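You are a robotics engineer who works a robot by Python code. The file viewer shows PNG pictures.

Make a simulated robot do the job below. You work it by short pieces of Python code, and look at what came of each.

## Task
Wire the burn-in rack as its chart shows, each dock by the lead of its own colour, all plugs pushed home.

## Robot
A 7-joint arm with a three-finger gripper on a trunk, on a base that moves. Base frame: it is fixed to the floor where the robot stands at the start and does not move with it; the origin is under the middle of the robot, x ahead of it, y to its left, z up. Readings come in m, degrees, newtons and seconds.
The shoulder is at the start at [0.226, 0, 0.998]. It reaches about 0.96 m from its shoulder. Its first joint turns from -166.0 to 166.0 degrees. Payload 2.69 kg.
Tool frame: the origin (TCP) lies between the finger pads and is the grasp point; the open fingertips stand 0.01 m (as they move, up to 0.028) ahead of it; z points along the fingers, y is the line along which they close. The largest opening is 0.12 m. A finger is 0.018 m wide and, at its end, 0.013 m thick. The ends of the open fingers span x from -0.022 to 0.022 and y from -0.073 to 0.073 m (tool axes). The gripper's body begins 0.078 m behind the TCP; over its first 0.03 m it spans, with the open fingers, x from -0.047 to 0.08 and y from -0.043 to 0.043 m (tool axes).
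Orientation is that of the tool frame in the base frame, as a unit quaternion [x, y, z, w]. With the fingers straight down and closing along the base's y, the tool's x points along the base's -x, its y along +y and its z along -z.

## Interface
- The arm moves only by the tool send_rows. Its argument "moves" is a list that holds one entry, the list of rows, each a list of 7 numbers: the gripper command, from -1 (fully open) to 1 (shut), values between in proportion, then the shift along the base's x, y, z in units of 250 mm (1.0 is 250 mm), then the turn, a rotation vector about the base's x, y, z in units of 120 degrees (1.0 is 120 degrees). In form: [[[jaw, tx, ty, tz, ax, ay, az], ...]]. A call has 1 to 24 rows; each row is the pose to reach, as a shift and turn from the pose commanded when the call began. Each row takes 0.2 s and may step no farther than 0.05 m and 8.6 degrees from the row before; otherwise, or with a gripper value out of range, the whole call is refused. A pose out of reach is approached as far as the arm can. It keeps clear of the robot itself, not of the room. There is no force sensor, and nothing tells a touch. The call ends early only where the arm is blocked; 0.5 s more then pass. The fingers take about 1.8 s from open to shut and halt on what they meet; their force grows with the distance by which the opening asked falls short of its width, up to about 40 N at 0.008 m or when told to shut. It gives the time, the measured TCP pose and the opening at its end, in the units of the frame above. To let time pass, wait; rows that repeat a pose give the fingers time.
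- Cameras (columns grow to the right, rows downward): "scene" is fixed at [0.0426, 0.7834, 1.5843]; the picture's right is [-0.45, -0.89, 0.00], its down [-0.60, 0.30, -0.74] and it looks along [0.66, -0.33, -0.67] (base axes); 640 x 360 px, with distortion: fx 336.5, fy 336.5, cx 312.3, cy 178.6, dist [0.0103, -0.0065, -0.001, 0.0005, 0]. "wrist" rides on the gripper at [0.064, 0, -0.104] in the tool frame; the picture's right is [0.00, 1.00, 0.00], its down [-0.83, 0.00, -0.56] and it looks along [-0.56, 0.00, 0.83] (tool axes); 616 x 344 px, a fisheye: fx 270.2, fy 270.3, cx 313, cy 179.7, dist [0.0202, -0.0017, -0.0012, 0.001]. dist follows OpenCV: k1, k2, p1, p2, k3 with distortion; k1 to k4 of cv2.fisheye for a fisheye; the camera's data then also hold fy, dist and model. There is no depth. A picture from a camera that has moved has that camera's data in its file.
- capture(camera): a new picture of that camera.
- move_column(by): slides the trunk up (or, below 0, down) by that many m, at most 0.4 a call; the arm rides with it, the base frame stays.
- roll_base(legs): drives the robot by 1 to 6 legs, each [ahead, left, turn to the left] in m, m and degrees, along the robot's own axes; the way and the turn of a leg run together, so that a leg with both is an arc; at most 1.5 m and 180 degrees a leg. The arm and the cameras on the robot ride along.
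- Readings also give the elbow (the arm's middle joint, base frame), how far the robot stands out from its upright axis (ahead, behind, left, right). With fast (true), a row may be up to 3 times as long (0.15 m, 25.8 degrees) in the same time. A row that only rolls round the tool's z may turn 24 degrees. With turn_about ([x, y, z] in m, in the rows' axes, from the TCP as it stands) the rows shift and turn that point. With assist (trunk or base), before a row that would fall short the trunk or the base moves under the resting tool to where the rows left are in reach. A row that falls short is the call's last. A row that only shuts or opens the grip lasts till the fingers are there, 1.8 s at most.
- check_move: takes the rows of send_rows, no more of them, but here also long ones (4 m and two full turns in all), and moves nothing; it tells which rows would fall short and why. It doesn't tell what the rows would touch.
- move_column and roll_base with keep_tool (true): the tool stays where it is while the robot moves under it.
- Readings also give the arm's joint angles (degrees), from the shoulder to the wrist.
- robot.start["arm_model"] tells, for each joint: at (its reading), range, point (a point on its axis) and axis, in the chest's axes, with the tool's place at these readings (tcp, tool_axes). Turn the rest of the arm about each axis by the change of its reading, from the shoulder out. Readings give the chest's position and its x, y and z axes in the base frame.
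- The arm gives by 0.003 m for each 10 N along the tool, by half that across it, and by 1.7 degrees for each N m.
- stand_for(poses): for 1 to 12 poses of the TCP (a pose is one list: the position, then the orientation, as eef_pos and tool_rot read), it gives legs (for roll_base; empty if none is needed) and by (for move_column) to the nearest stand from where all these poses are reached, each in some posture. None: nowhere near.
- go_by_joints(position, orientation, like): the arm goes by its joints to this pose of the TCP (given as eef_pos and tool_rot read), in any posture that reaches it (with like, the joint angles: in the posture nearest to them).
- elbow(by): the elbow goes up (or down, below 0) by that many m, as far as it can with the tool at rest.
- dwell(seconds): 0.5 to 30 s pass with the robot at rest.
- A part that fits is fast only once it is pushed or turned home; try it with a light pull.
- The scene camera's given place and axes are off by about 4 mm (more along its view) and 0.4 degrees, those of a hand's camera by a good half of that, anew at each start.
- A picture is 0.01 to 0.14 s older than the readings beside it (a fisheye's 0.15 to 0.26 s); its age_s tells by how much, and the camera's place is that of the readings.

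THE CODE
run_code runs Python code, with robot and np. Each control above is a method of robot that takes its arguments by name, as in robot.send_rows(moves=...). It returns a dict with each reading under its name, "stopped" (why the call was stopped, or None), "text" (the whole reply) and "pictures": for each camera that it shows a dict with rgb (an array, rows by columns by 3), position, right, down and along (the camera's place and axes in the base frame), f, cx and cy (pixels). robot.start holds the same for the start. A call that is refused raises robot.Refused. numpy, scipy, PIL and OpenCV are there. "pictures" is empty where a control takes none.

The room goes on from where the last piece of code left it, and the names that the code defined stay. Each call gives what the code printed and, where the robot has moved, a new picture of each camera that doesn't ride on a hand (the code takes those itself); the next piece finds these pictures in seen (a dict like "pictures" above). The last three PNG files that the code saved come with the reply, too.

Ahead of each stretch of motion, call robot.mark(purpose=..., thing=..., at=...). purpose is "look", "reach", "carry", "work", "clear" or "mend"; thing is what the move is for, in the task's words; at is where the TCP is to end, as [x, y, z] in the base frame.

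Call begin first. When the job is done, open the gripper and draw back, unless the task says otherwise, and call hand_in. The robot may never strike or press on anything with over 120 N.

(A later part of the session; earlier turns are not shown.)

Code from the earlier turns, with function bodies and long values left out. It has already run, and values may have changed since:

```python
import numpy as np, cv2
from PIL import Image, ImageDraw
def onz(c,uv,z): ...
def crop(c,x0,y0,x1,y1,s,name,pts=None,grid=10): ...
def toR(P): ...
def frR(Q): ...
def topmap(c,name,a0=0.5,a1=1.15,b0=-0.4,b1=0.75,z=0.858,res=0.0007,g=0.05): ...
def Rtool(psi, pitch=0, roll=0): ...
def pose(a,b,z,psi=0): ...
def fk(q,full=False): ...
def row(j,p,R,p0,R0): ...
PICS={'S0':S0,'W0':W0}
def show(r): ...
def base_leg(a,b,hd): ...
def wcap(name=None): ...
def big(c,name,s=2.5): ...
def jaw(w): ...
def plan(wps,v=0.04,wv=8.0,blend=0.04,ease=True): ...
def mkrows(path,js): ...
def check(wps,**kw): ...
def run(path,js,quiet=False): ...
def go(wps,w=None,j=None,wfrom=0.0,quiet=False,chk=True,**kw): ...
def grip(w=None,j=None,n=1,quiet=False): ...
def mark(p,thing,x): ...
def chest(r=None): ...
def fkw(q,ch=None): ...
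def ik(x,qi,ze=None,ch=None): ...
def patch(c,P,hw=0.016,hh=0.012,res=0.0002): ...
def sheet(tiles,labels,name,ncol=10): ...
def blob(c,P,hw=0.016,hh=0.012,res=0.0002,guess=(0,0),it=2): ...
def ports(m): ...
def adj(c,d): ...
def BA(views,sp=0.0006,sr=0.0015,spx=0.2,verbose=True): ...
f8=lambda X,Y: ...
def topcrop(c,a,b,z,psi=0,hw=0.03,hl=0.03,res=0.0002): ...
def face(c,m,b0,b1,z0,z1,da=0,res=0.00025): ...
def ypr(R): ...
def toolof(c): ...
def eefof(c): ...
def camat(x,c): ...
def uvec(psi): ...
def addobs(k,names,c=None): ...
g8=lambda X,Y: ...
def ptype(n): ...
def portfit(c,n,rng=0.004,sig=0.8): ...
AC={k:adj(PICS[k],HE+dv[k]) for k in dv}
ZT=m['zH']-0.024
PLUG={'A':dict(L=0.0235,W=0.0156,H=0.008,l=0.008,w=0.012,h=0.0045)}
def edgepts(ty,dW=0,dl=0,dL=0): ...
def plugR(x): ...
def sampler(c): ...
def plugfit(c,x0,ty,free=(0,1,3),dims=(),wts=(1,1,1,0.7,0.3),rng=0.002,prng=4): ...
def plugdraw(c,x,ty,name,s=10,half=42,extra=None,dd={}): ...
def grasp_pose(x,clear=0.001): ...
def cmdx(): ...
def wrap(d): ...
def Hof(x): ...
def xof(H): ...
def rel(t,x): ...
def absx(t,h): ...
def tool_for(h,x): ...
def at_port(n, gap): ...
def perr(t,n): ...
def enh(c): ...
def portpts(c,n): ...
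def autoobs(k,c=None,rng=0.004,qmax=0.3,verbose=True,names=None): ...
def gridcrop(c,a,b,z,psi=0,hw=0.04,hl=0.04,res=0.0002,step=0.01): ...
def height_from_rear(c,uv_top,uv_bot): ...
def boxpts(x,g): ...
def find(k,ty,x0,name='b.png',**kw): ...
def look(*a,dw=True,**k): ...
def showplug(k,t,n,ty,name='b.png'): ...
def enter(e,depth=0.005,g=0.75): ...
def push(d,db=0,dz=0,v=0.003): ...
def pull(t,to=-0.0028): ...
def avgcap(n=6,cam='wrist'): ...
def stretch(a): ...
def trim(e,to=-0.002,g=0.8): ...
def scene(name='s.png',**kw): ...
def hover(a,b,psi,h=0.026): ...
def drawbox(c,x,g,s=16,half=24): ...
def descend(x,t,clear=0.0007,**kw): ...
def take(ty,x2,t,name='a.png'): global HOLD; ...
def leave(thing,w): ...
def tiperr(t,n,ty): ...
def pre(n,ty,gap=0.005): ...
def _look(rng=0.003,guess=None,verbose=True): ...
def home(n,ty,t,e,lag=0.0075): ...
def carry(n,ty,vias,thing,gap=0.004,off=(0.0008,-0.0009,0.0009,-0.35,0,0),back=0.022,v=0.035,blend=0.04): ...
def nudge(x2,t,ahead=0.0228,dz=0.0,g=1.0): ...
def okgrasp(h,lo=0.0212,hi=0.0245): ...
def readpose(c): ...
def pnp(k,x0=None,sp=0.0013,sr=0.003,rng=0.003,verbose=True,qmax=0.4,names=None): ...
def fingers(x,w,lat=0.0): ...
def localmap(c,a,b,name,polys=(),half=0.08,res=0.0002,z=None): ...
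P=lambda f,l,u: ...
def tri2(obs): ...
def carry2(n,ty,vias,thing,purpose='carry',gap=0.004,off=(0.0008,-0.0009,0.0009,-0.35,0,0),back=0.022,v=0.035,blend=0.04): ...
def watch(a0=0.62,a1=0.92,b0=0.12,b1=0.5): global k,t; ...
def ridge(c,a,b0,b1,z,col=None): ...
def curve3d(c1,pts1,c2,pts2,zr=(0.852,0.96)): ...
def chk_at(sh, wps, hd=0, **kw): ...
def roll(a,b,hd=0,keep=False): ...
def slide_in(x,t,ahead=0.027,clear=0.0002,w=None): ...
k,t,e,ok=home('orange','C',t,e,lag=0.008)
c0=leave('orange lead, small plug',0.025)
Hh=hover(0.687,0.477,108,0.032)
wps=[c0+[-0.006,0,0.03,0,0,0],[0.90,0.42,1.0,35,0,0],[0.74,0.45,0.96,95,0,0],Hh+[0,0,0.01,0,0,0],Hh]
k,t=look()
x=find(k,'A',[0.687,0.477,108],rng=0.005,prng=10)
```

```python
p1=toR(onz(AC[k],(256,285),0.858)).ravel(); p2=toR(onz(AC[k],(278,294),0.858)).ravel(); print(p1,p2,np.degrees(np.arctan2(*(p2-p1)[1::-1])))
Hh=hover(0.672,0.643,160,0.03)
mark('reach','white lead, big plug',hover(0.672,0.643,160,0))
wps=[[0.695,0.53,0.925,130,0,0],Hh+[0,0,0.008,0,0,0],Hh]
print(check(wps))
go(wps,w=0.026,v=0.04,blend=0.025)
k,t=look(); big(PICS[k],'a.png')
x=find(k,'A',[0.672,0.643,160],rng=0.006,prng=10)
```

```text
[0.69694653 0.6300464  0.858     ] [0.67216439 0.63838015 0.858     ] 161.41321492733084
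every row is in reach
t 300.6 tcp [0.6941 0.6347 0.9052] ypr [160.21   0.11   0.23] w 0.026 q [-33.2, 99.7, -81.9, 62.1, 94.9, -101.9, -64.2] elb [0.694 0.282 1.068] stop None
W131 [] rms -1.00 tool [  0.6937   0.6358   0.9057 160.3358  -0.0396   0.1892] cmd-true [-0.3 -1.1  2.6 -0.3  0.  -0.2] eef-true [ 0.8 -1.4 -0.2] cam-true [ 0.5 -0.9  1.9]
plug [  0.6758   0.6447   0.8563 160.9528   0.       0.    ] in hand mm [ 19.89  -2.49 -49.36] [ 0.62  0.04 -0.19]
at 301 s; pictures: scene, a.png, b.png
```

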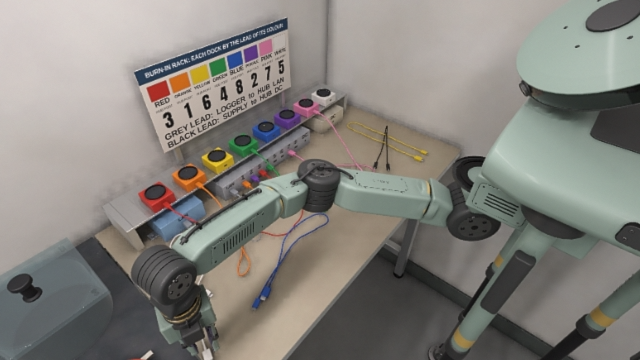

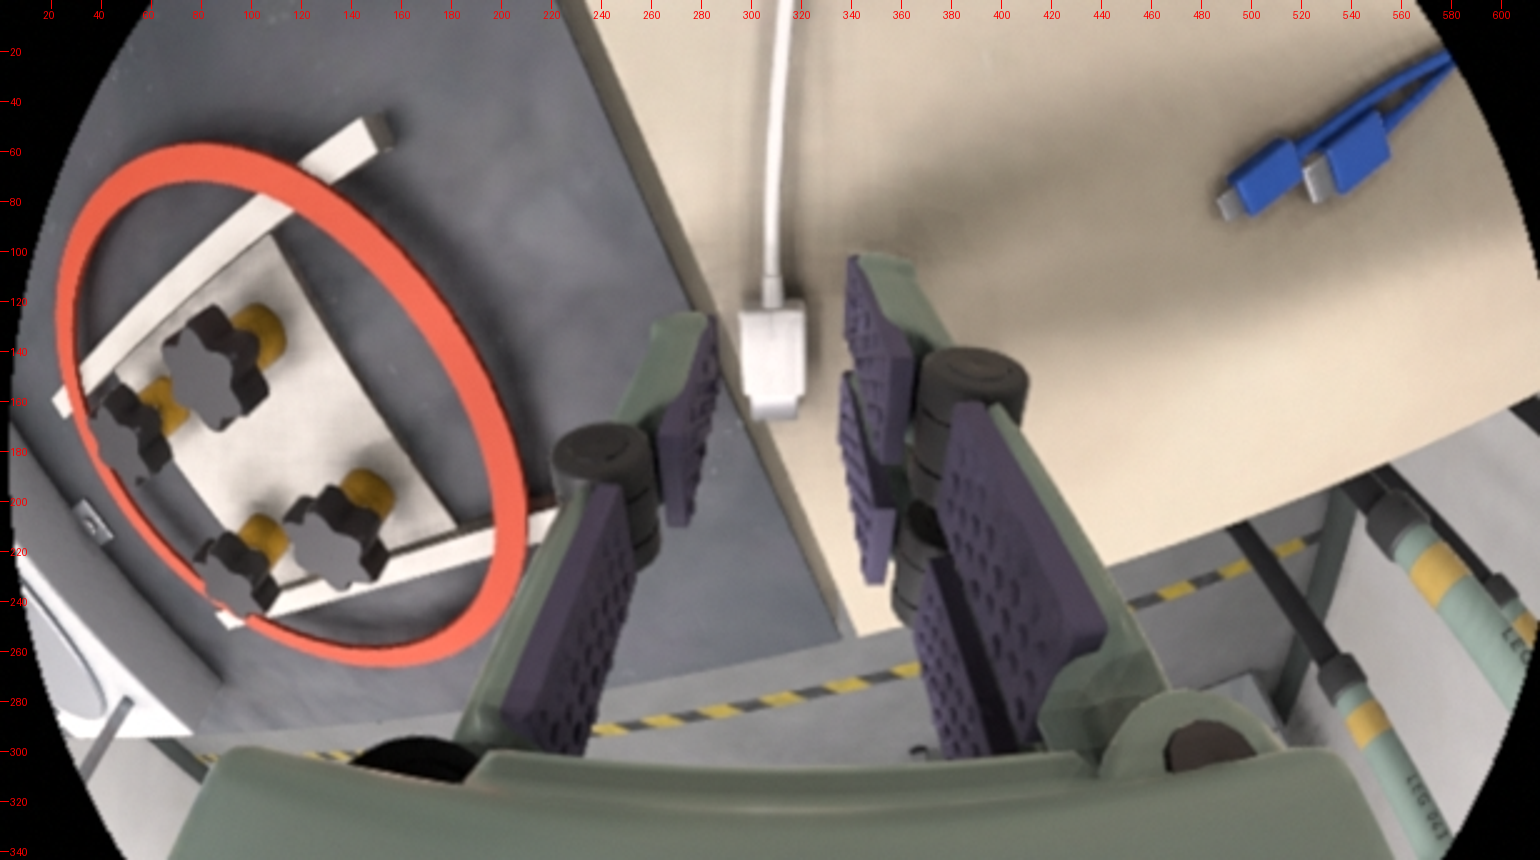

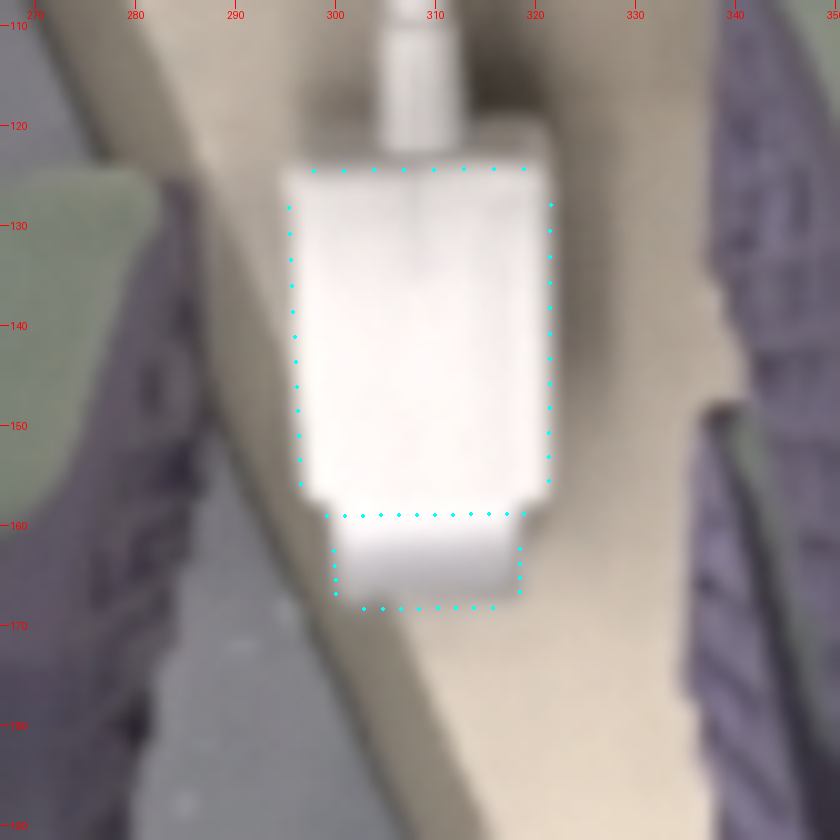

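```python
XF=-0.0234
descend(x,t)
k,t=look(); x2=find(k,'A',x[[0,1,3]],rng=0.002,prng=3); h=rel(t,x2); print(okgrasp(h)); big(PICS[k],'a.png')
```

```text
t 302.1 tcp [0.6982 0.6335 0.8785] ypr [160.44   0.23   0.12] w 0.026 q [-32.2, 98.1, -83.8, 63.6, 94.5, -99.3, -64.4] elb [0.703 0.278 1.054] stop None
W132 [] rms -1.00 tool [  0.6971   0.6355   0.8785 160.9231  -0.0484   0.2263] cmd-true [ 0.3 -0.   1.9 -0.3  0.  -0.2] eef-true [ 0.8 -1.7  0.4] cam-true [ 0.4 -0.6  1.3]
plug [  0.6754   0.6441   0.8563 161.2639   0.       0.    ] in hand mm [ 23.43  -1.15 -22.19] [ 0.34  0.05 -0.23]
True
at 303 s; pictures: scene, b.png, a.png
```

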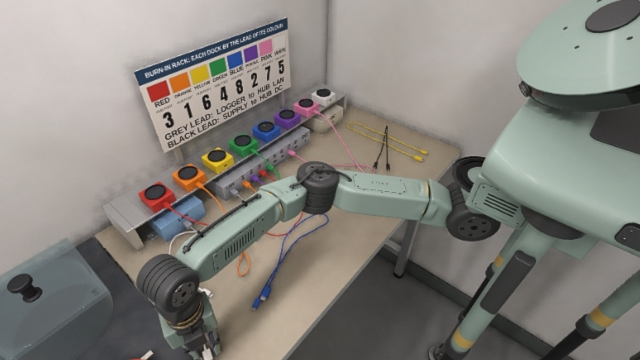

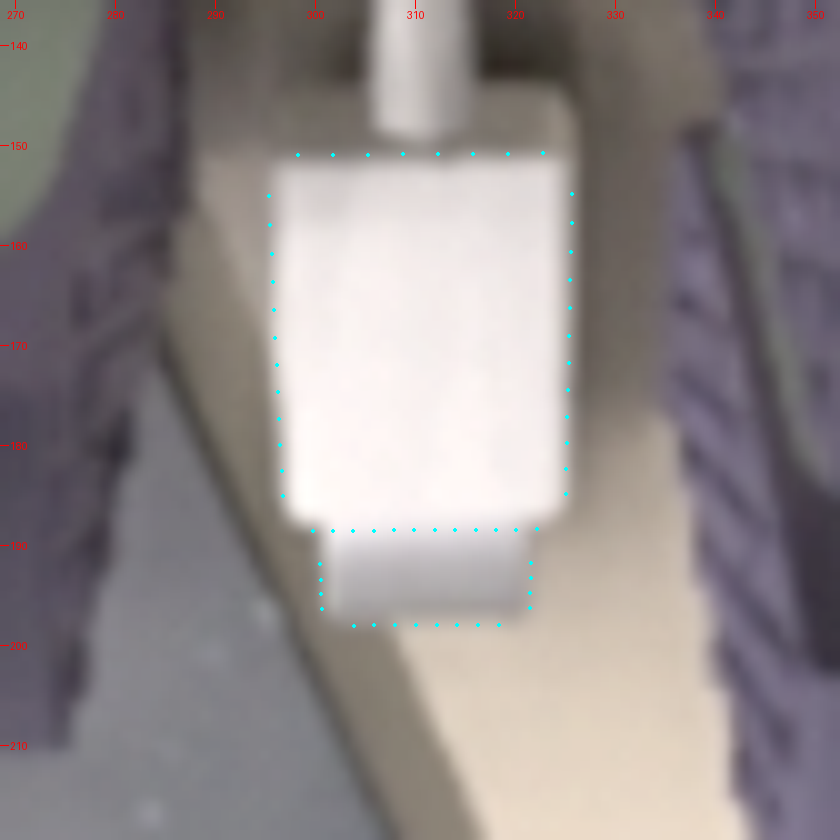

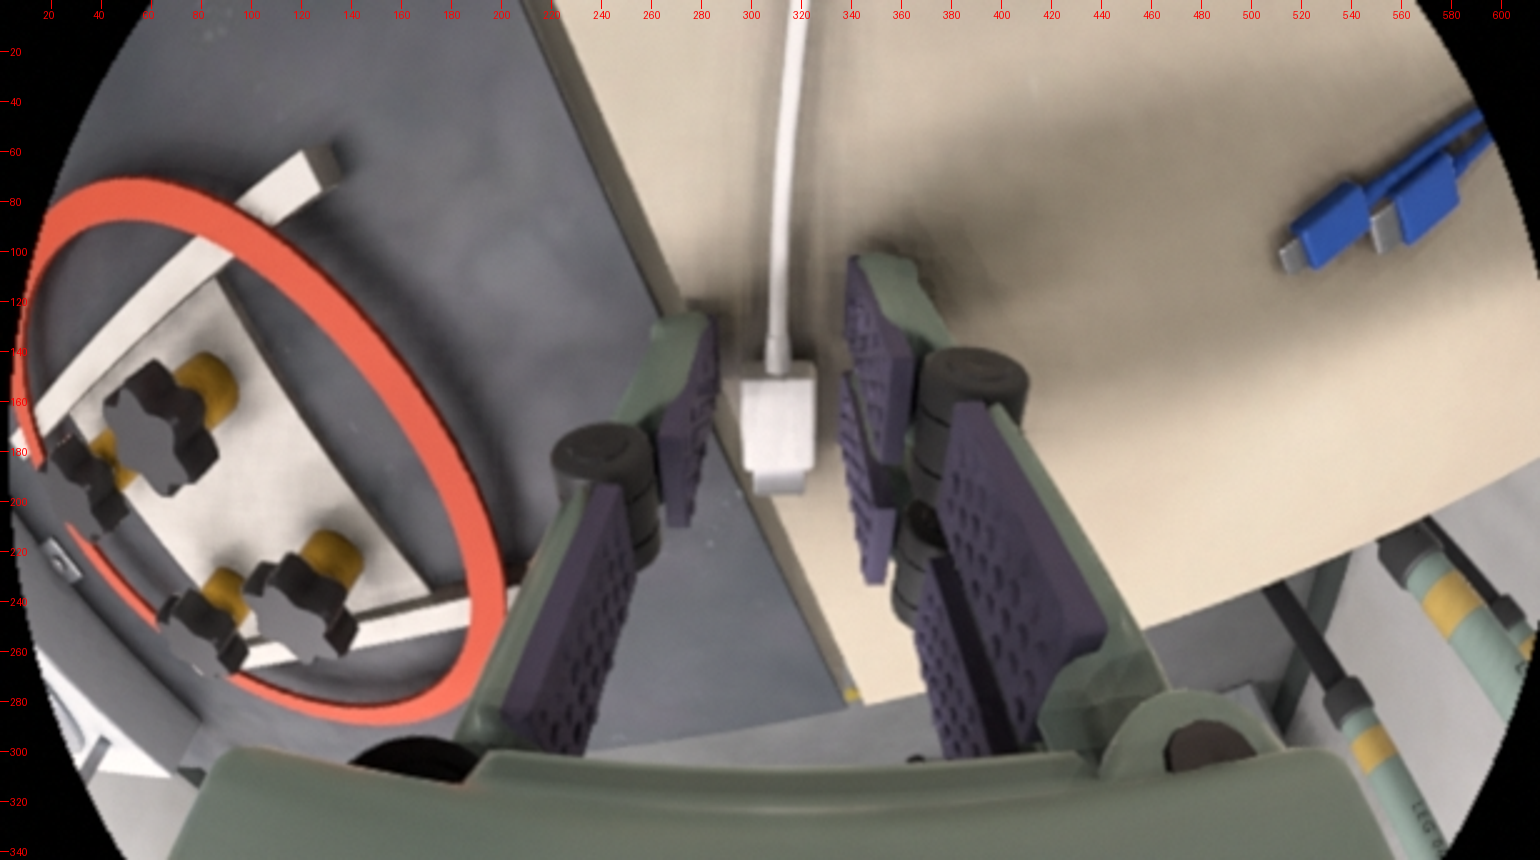

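```python
k,t=take('A',x2,t)
c0=cmdx()
k,t,e=carry('h5','A',[c0+[0.004,-0.004,0.04,0,0,0],[0.75,0.48,0.985,95,0,0],[0.83,0.22,0.985,20,0,0],[0.89,0.124,0.935,0,0,0]],'white lead, big plug',back=0.03)
S=scene('s.png',a0=0.55,a1=1.05,b0=-0.1,b1=0.7,res=0.0006,g=0.05)
```

```text
t 303.6 tcp [0.698  0.6338 0.8789] ypr [160.55   0.34   0.13] w 0.0159 q [-32.2, 98.1, -83.8, 63.6, 94.5, -99.3, -64.4] elb [0.699 0.279 1.055] stop None
W133 [] rms -1.00 tool [  0.6971   0.6355   0.8785 160.9231  -0.1057   0.2282] cmd-true [ 0.3 -0.   1.9 -0.3  0.1 -0.2] eef-true [ 0.8 -1.7  0.4] cam-true [ 0.4 -0.6  1.3]
plug [  0.6753   0.644    0.8563 160.1027   0.       0.    ] in hand mm [ 23.45  -1.03 -22.17] [-0.82  0.11 -0.23]
size-based dz mm -0.21
t 309.9 tcp [0.9692 0.1245 0.8975] ypr [ 0.67  0.02 -0.11] w 0.0159 q [37.3, 102.6, -83.6, 86.3, 102.3, -97.1, 49.3] elb [ 0.712 -0.125  1.082] stop None
W134 ['hDC', 'yellow', 'h8'] rms 0.03 tool [0.969  0.1253 0.8964 0.9088 0.0255 0.0833] cmd-true [-0.7 -1.5  3.  -0.4 -0.1 -0.1] eef-true [-0.1 -0.9  1.2] cam-true [ 0.4 -2.   1.3]
tip vs h5 a -2.45  b 0.66  z -2.08 mm  ypr [0.09 0.13 0.08]
at 310 s; pictures: scene, b.png, c.png, s.png
```

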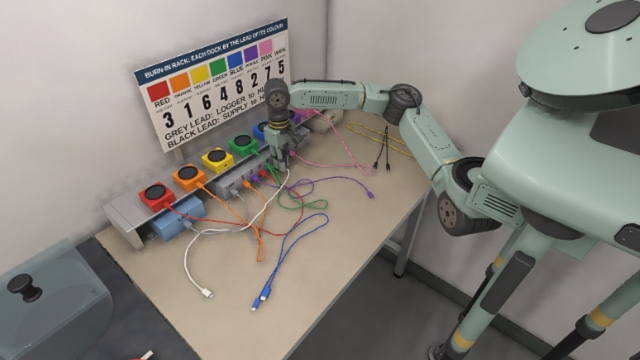

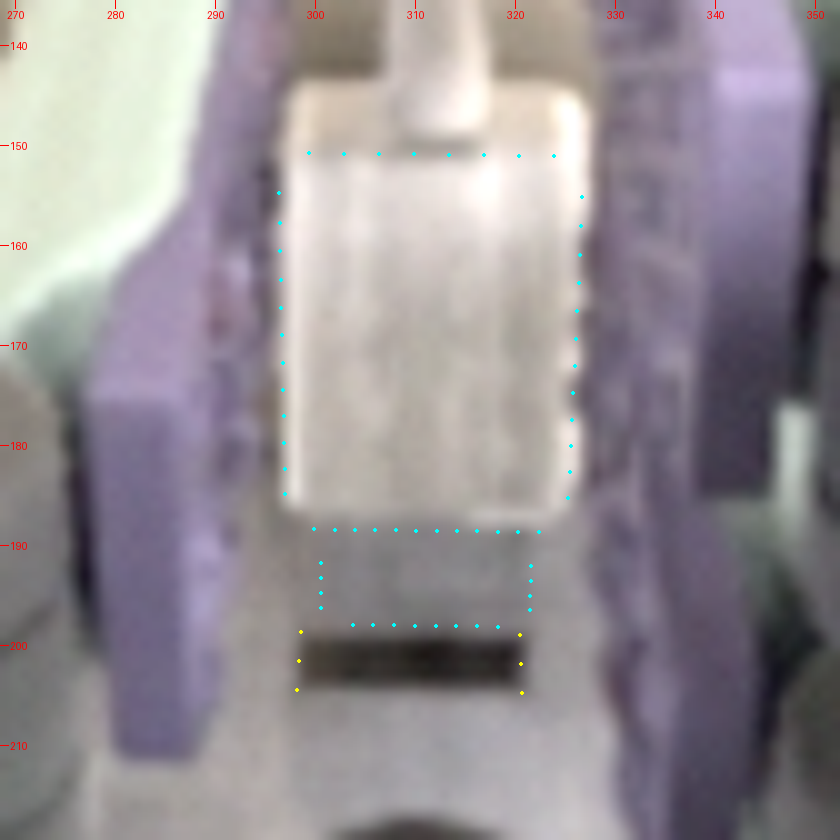

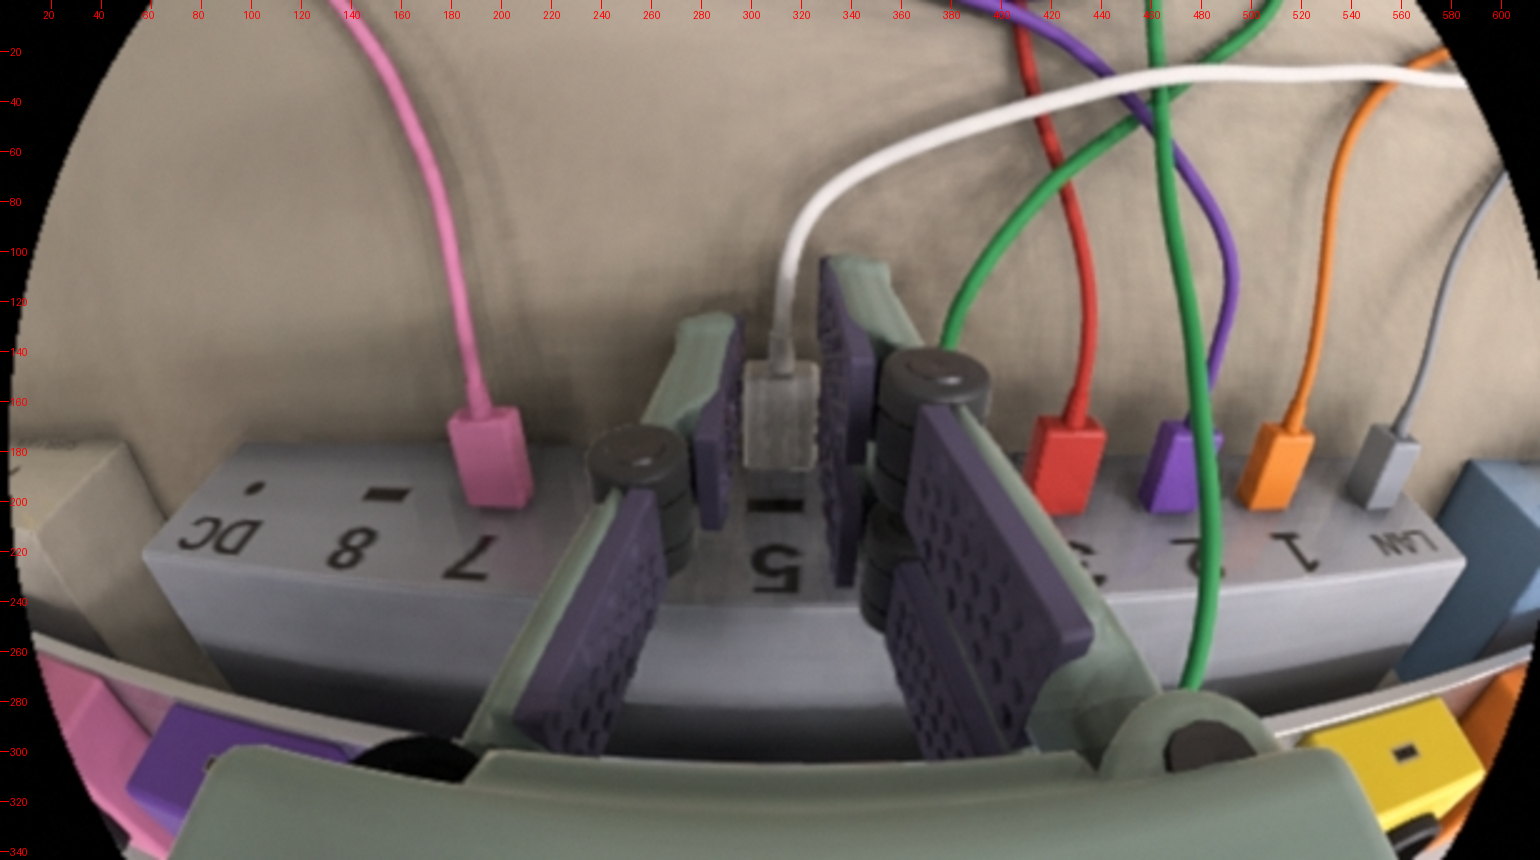

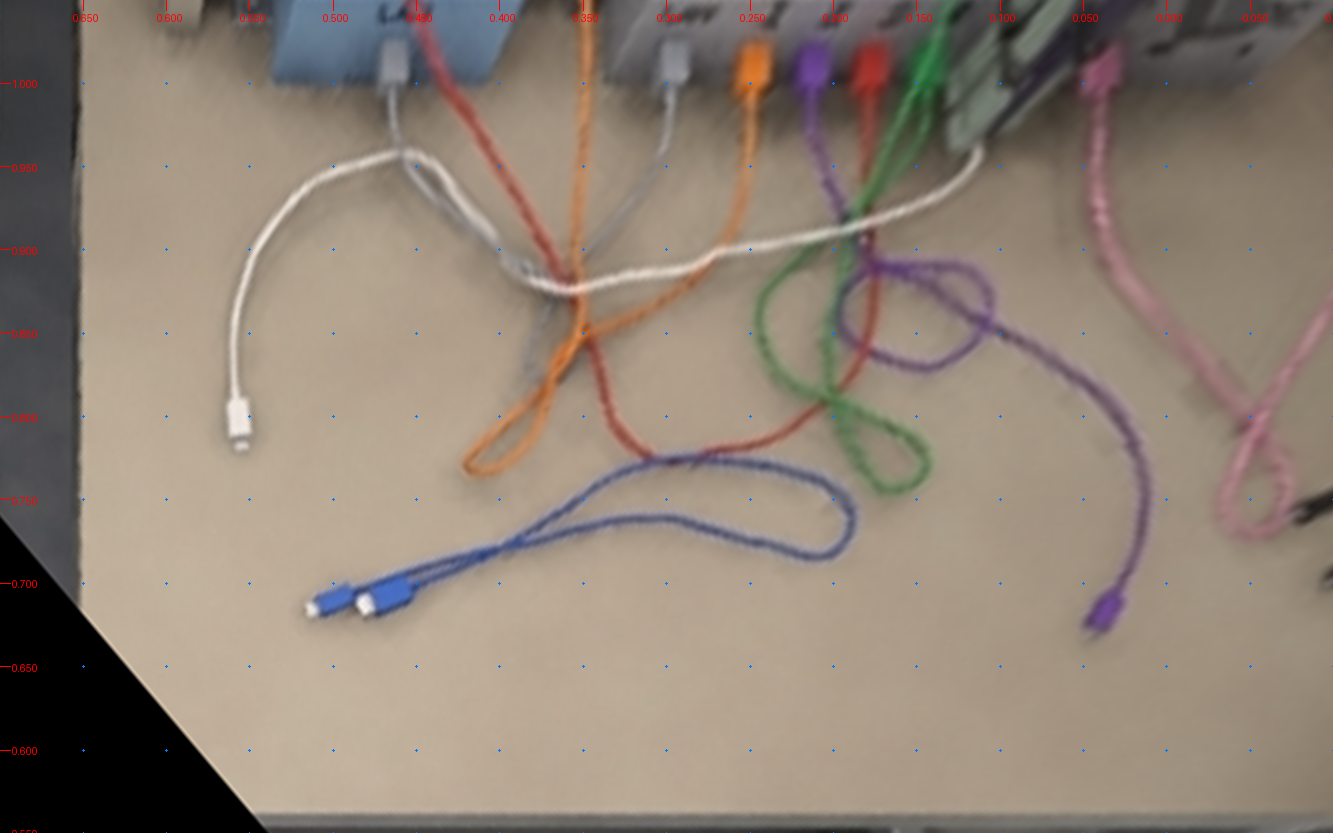

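```python
go([cmdx()+[0.0008,-0.0002,0.0012,0,0,0]],v=0.003,ease=False,chk=False)
k,t=look(); e=tiperr(t,'h5','A'); showplug(k,t,'h5','A')
```

```text
t 310.8 tcp [0.9697 0.1234 0.9   ] ypr [ 0.67  0.14 -0.09] w 0.0159 q [37.4, 102.7, -83.4, 86.1, 102.4, -97.3, 49.1] elb [ 0.714 -0.125  1.084] stop None
W135 ['hDC', 'yellow', 'h8'] rms 0.02 tool [0.9696 0.1246 0.8984 0.9117 0.0275 0.0765] cmd-true [-0.4 -1.   2.2 -0.4 -0.1 -0.1] eef-true [ 0.3 -1.1  1.5] cam-true [ 0.2 -0.7  0.4]
tip vs h5 a -1.91  b -0.04  z -0.07 mm  ypr [0.09 0.14 0.08]
at 311 s; pictures: scene, b.png
```

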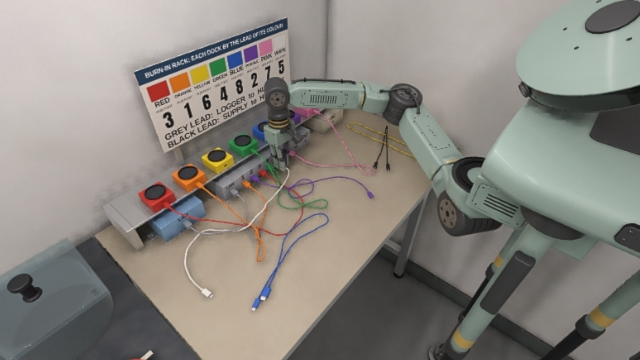

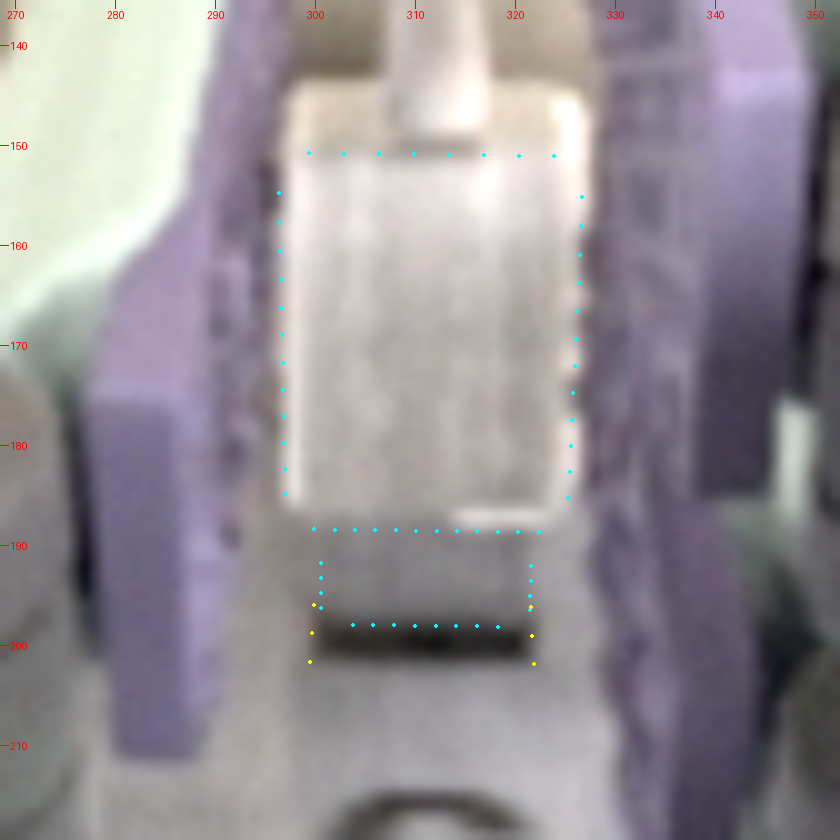

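```python
enter(np.array([e[0],0.0,0.0003]),depth=0.004,g=1.0)
k,t=look(); e=tiperr(t,'h5','A'); showplug(k,t,'h5','A','a.png')
if e[0]>0.0015: k,t,e,ok=home('h5','A',t,e)
```

```text
t 312.3 tcp [0.9721 0.1231 0.9004] ypr [ 0.78  0.36 -0.04] w 0.0159 q [36.8, 102.6, -83.5, 84.8, 102.4, -97.7, 48.4] elb [ 0.716 -0.124  1.081] stop None
W136 ['hDC', 'yellow', 'h8'] rms 0.02 tool [ 0.9728  0.1241  0.8988  1.0203 -0.2034  0.1264] cmd-true [ 2.2 -0.5  1.5 -0.6  0.1 -0.1] eef-true [-0.7 -1.   1.6] cam-true [-0.3 -0.5  1.4]
tip vs h5 a 1.23  b -0.44  z 0.26 mm  ypr [ 0.2  -0.1   0.12]
at 313 s; pictures: scene, a.png
```

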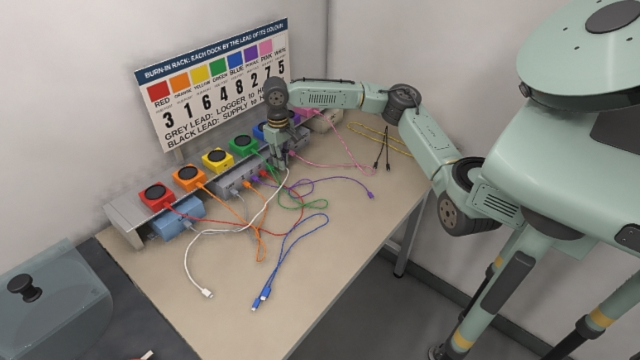

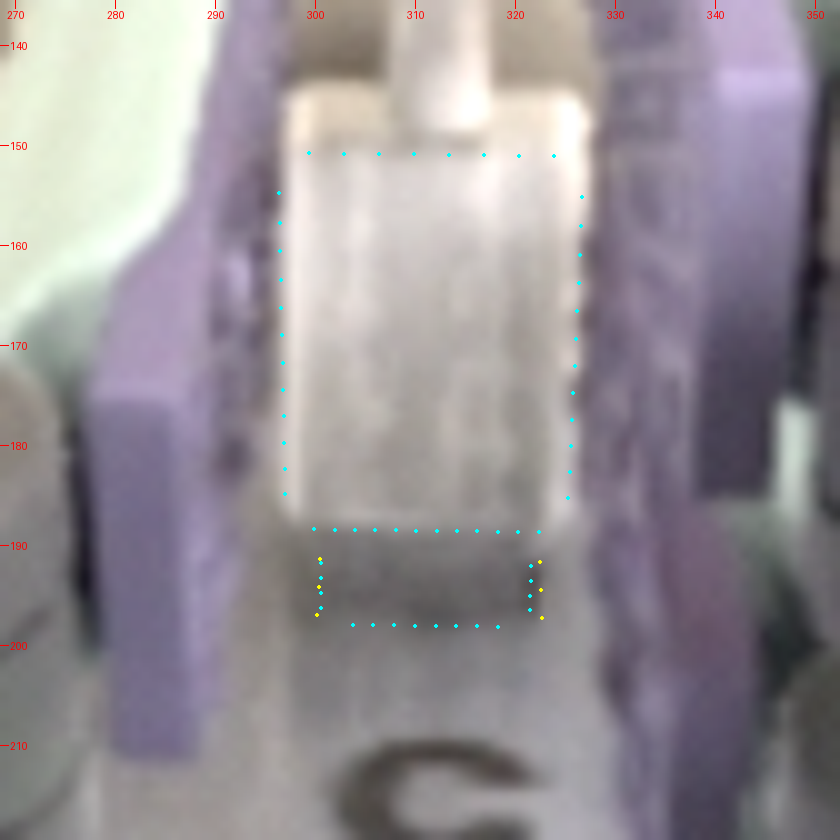

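```python
tiles=[];labs=[]
Wn=avgcap(4,'wrist')
for kk,im0 in [('W118',PICS['W118']['rgb']),('W135',PICS['W135']['rgb']),('now',Wn['rgb'])]:
    im=im0[178:212,292:330].astype(float); lo,hi=np.percentile(im,1),np.percentile(im,90); im=np.clip((im-lo)/(hi-lo),0,1)*255
    T=Image.fromarray(im.astype(np.uint8)).resize((38*13,34*13),Image.BICUBIC); d=ImageDraw.Draw(T)
    for rr in range(180,212,2): d.line([(0,(rr-178+.5)*13),(10,(rr-178+.5)*13)],fill=(255,255,0)); d.text((12,(rr-178+.5)*13-5),str(rr),fill=(255,0,0))
    tiles.append(np.array(T)); labs.append(kk)
sheet(tiles,labs,'a.png',ncol=3)
print(portpts(AC[k],'h5'))
```

```text
[[300.52389367 191.41470916]
 [300.35693983 194.18078728]
 [300.18605094 197.02544623]
 [322.45345715 191.70538052]
 [322.59807133 194.47357329]
 [322.74618201 197.32030204]]
at 313 s; pictures: a.png
```

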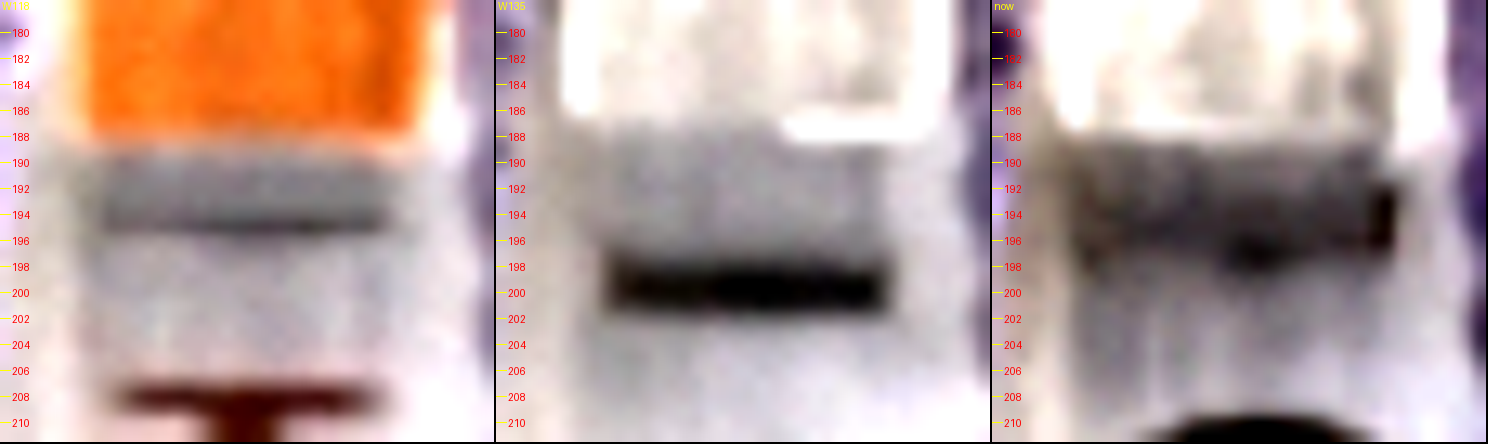

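```python
push(0.002,db=0.0005,dz=-0.0005,v=0.002)
k,t=look(); e=tiperr(t,'h5','A'); showplug(k,t,'h5','A','a.png')
```

```text
t 313.4 tcp [0.9744 0.1226 0.8999] ypr [ 0.78  0.47 -0.02] w 0.0159 q [36.6, 102.5, -83.6, 84.5, 102.3, -97.7, 48.2] elb [ 0.717 -0.121  1.082] stop None
W137 ['hDC', 'yellow', 'h8'] rms 0.02 tool [ 0.9741  0.1244  0.8989  1.0473 -0.3332  0.1133] cmd-true [ 2.9 -0.4  0.9 -0.6  0.2 -0.1] eef-true [ 0.4 -1.8  1. ] cam-true [ 0.5 -0.7  0.4]
tip vs h5 a 2.50  b -0.08  z 0.30 mm  ypr [ 0.23 -0.23  0.11]
at 314 s; pictures: scene, a.png
```

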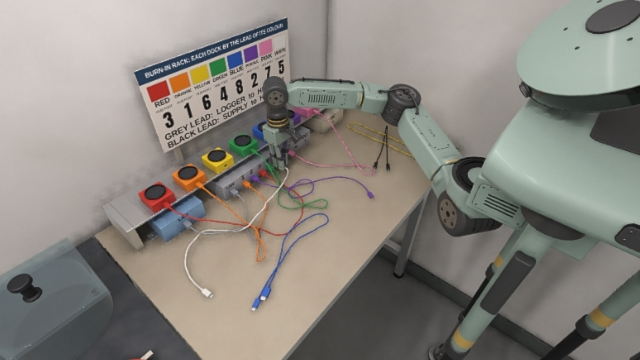

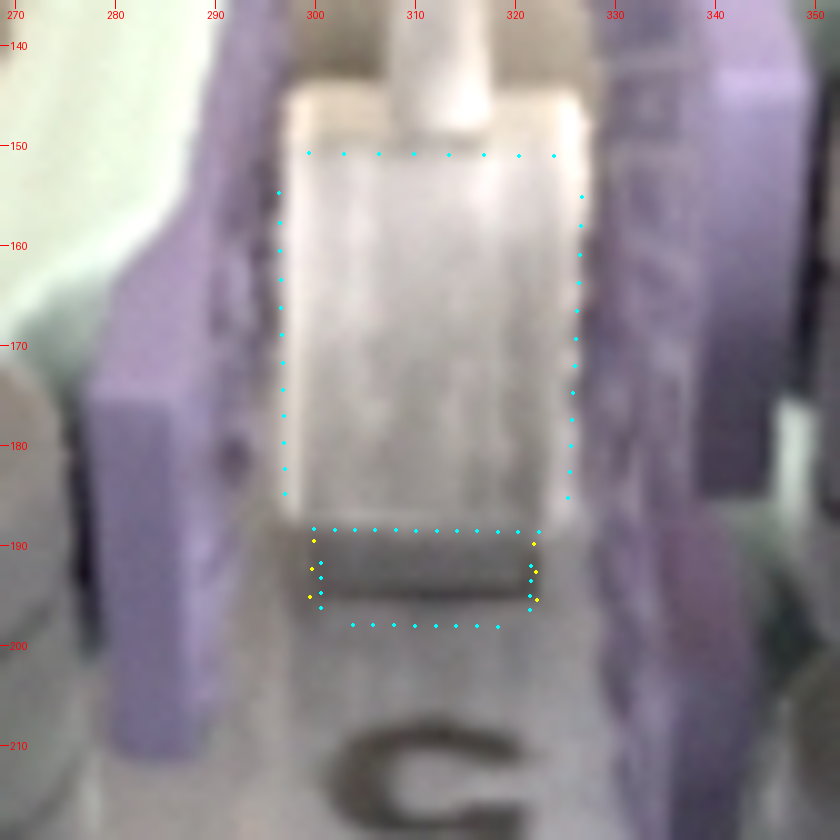

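```python
k,t,e,ok=home('h5','A',t,e,lag=0.008)
crop(AC['W112'],70,140,170,225,10,'a.png',grid=5)
localmap(AC['W112'],0.725,-0.105,'c.png',half=0.045,res=0.0001,z=ZT+0.005)
```

```text
t 315.0 tcp [0.9802 0.1239 0.9018] ypr [ 0.78  1.44 -0.16] w 0.0159 q [35.0, 102.3, -83.9, 81.5, 102.5, -98.9, 46.8] elb [ 0.723 -0.114  1.078] stop None
W138 ['hDC', 'yellow', 'purple', 'h8'] rms 0.02 tool [ 0.9799  0.1247  0.8997  1.1165 -1.4454 -0.0576] cmd-true [ 7.3 -0.6  0.1 -0.6  1.3  0.1] eef-true [ 0.2 -0.7  2.1] cam-true [ 0.1 -0.6 -0. ]
tip vs h5 a 7.89  b 0.12  z 0.46 mm  ypr [ 0.3  -1.34 -0.08]
t 316.1 tcp [0.9791 0.1234 0.9005] ypr [0.67 0.   0.  ] w 0.0159 q [36.3, 102.3, -83.3, 83.9, 101.6, -97.8, 48.0] elb [ 0.721 -0.121  1.08 ] stop None
W139 ['hDC', 'yellow', 'purple', 'h8'] rms 0.01 tool [0.9791 0.1248 0.8989 0.9328 0.1314 0.0967] cmd-true [-1.6 -0.7  0.9 -0.5 -0.2 -0.1] eef-true [-0.  -1.4  1.6] cam-true [ 1.5 -0.4  0.8]
tip vs h5 a 7.64  b 0.24  z 0.56 mm  ypr [0.11 0.24 0.1 ]
HOME and fast
at 317 s; pictures: scene, b.png, a.png, c.png
```

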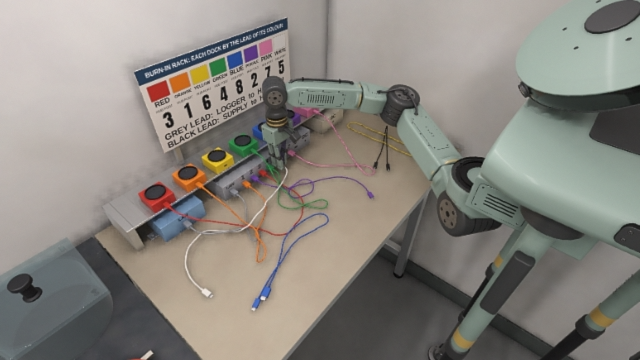

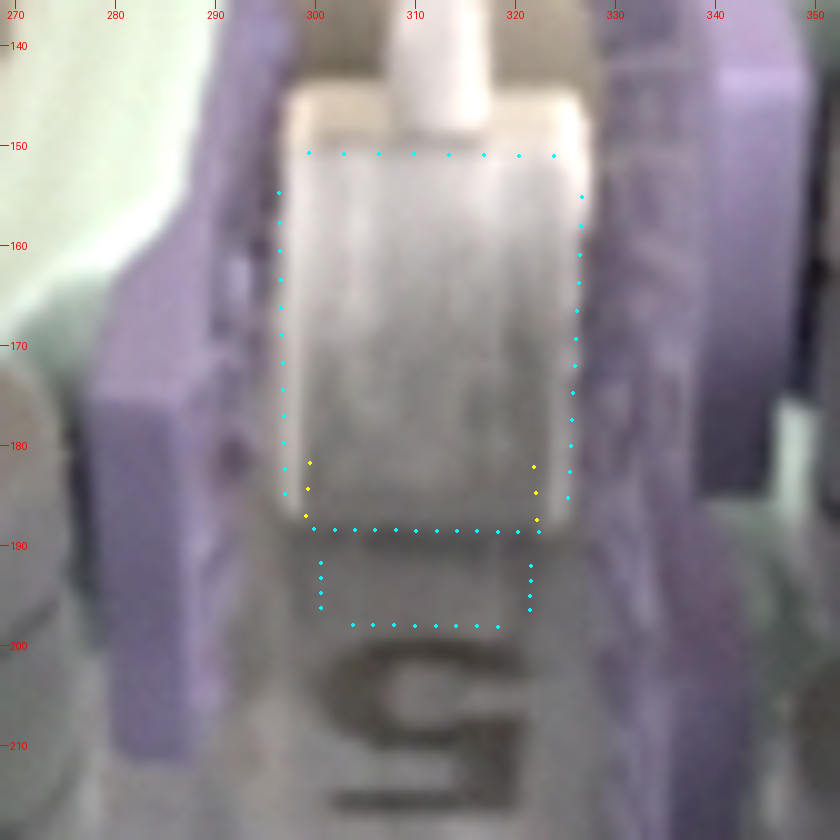

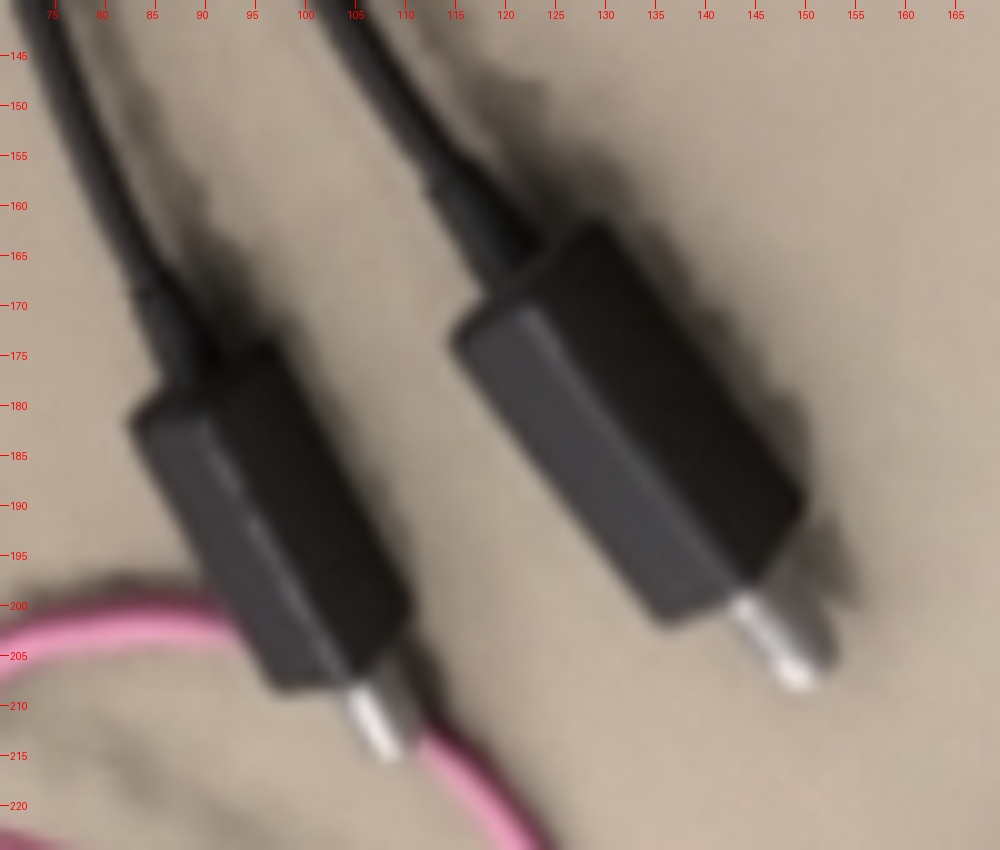

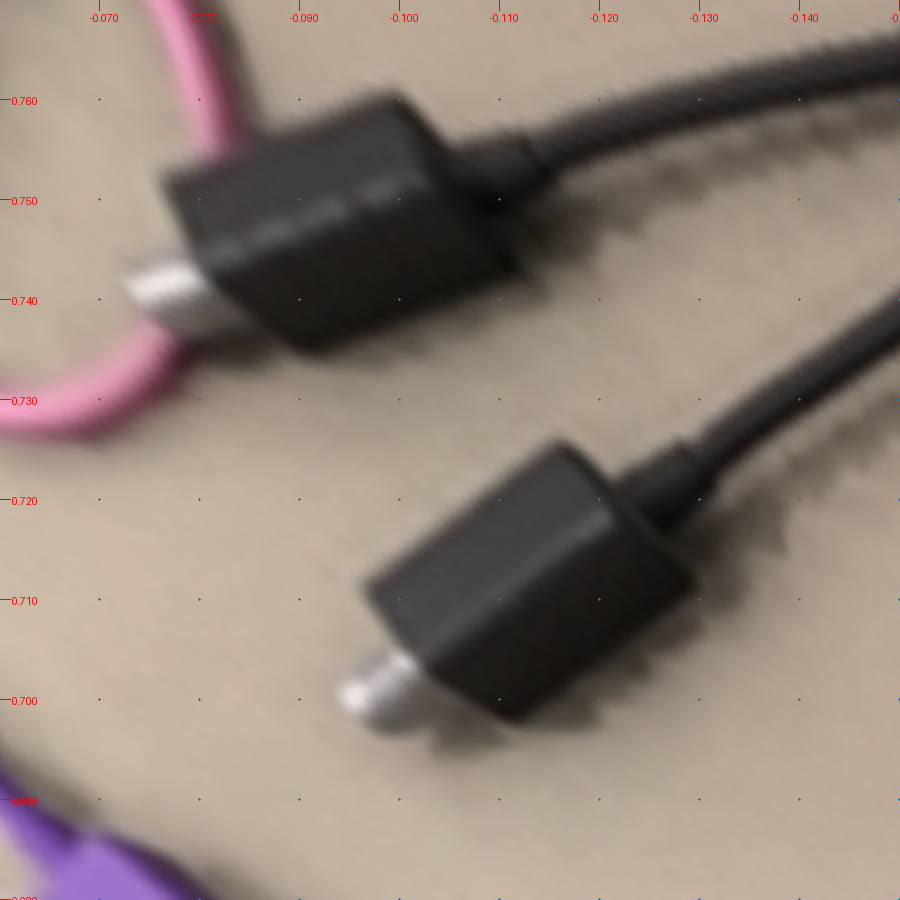

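```python
PLUG['DC']={'L':0.023,'W':0.0097,'H':0.0097,'l':0.0095,'w':0.0055,'h':0.0055}
c0=leave('white lead, big plug',0.022)
XF=-0.023
Hh=hover(0.7035,-0.1055,125,0.03)
mark('reach','black lead, first plug',hover(0.7035,-0.1055,125,0))
wps=[c0+[-0.005,0,0.045,0,0,0],[0.90,0.07,0.985,20,0,0],[0.76,-0.09,0.96,105,0,0],Hh+[0,0,0.008,0,0,0],Hh]
print(check(wps))
go(wps,w=0.02,wfrom=0.3,v=0.04,blend=0.025)
k,t=look(); big(PICS[k],'a.png')
x=find(k,'DC',[0.7035,-0.1055,125],rng=0.004,prng=8)
```

```text
every row is in reach
t 321.3 tcp [ 0.7153 -0.1225  0.9101] ypr [125.08   0.02  -0.36] w 0.0204 q [96.9, 99.7, -69.3, 127.6, 110.5, -99.7, -91.3] elb [ 0.403 -0.293  1.07 ] stop None
W140 [] rms -1.00 tool [  0.7147  -0.1214   0.9094 125.404    0.0048  -0.1966] cmd-true [ 1.6 -3.3 -1.1 -0.4 -0.   0.2] eef-true [ 0.6 -1.1  1. ] cam-true [ 0.6 -1.2  0.7]
plug [  0.7065  -0.1029   0.8571 132.6784   0.       0.    ] in hand mm [ 19.81  -3.8  -52.3 ] [7.27 0.02 0.2 ]
at 322 s; pictures: scene, a.png, b.png
```

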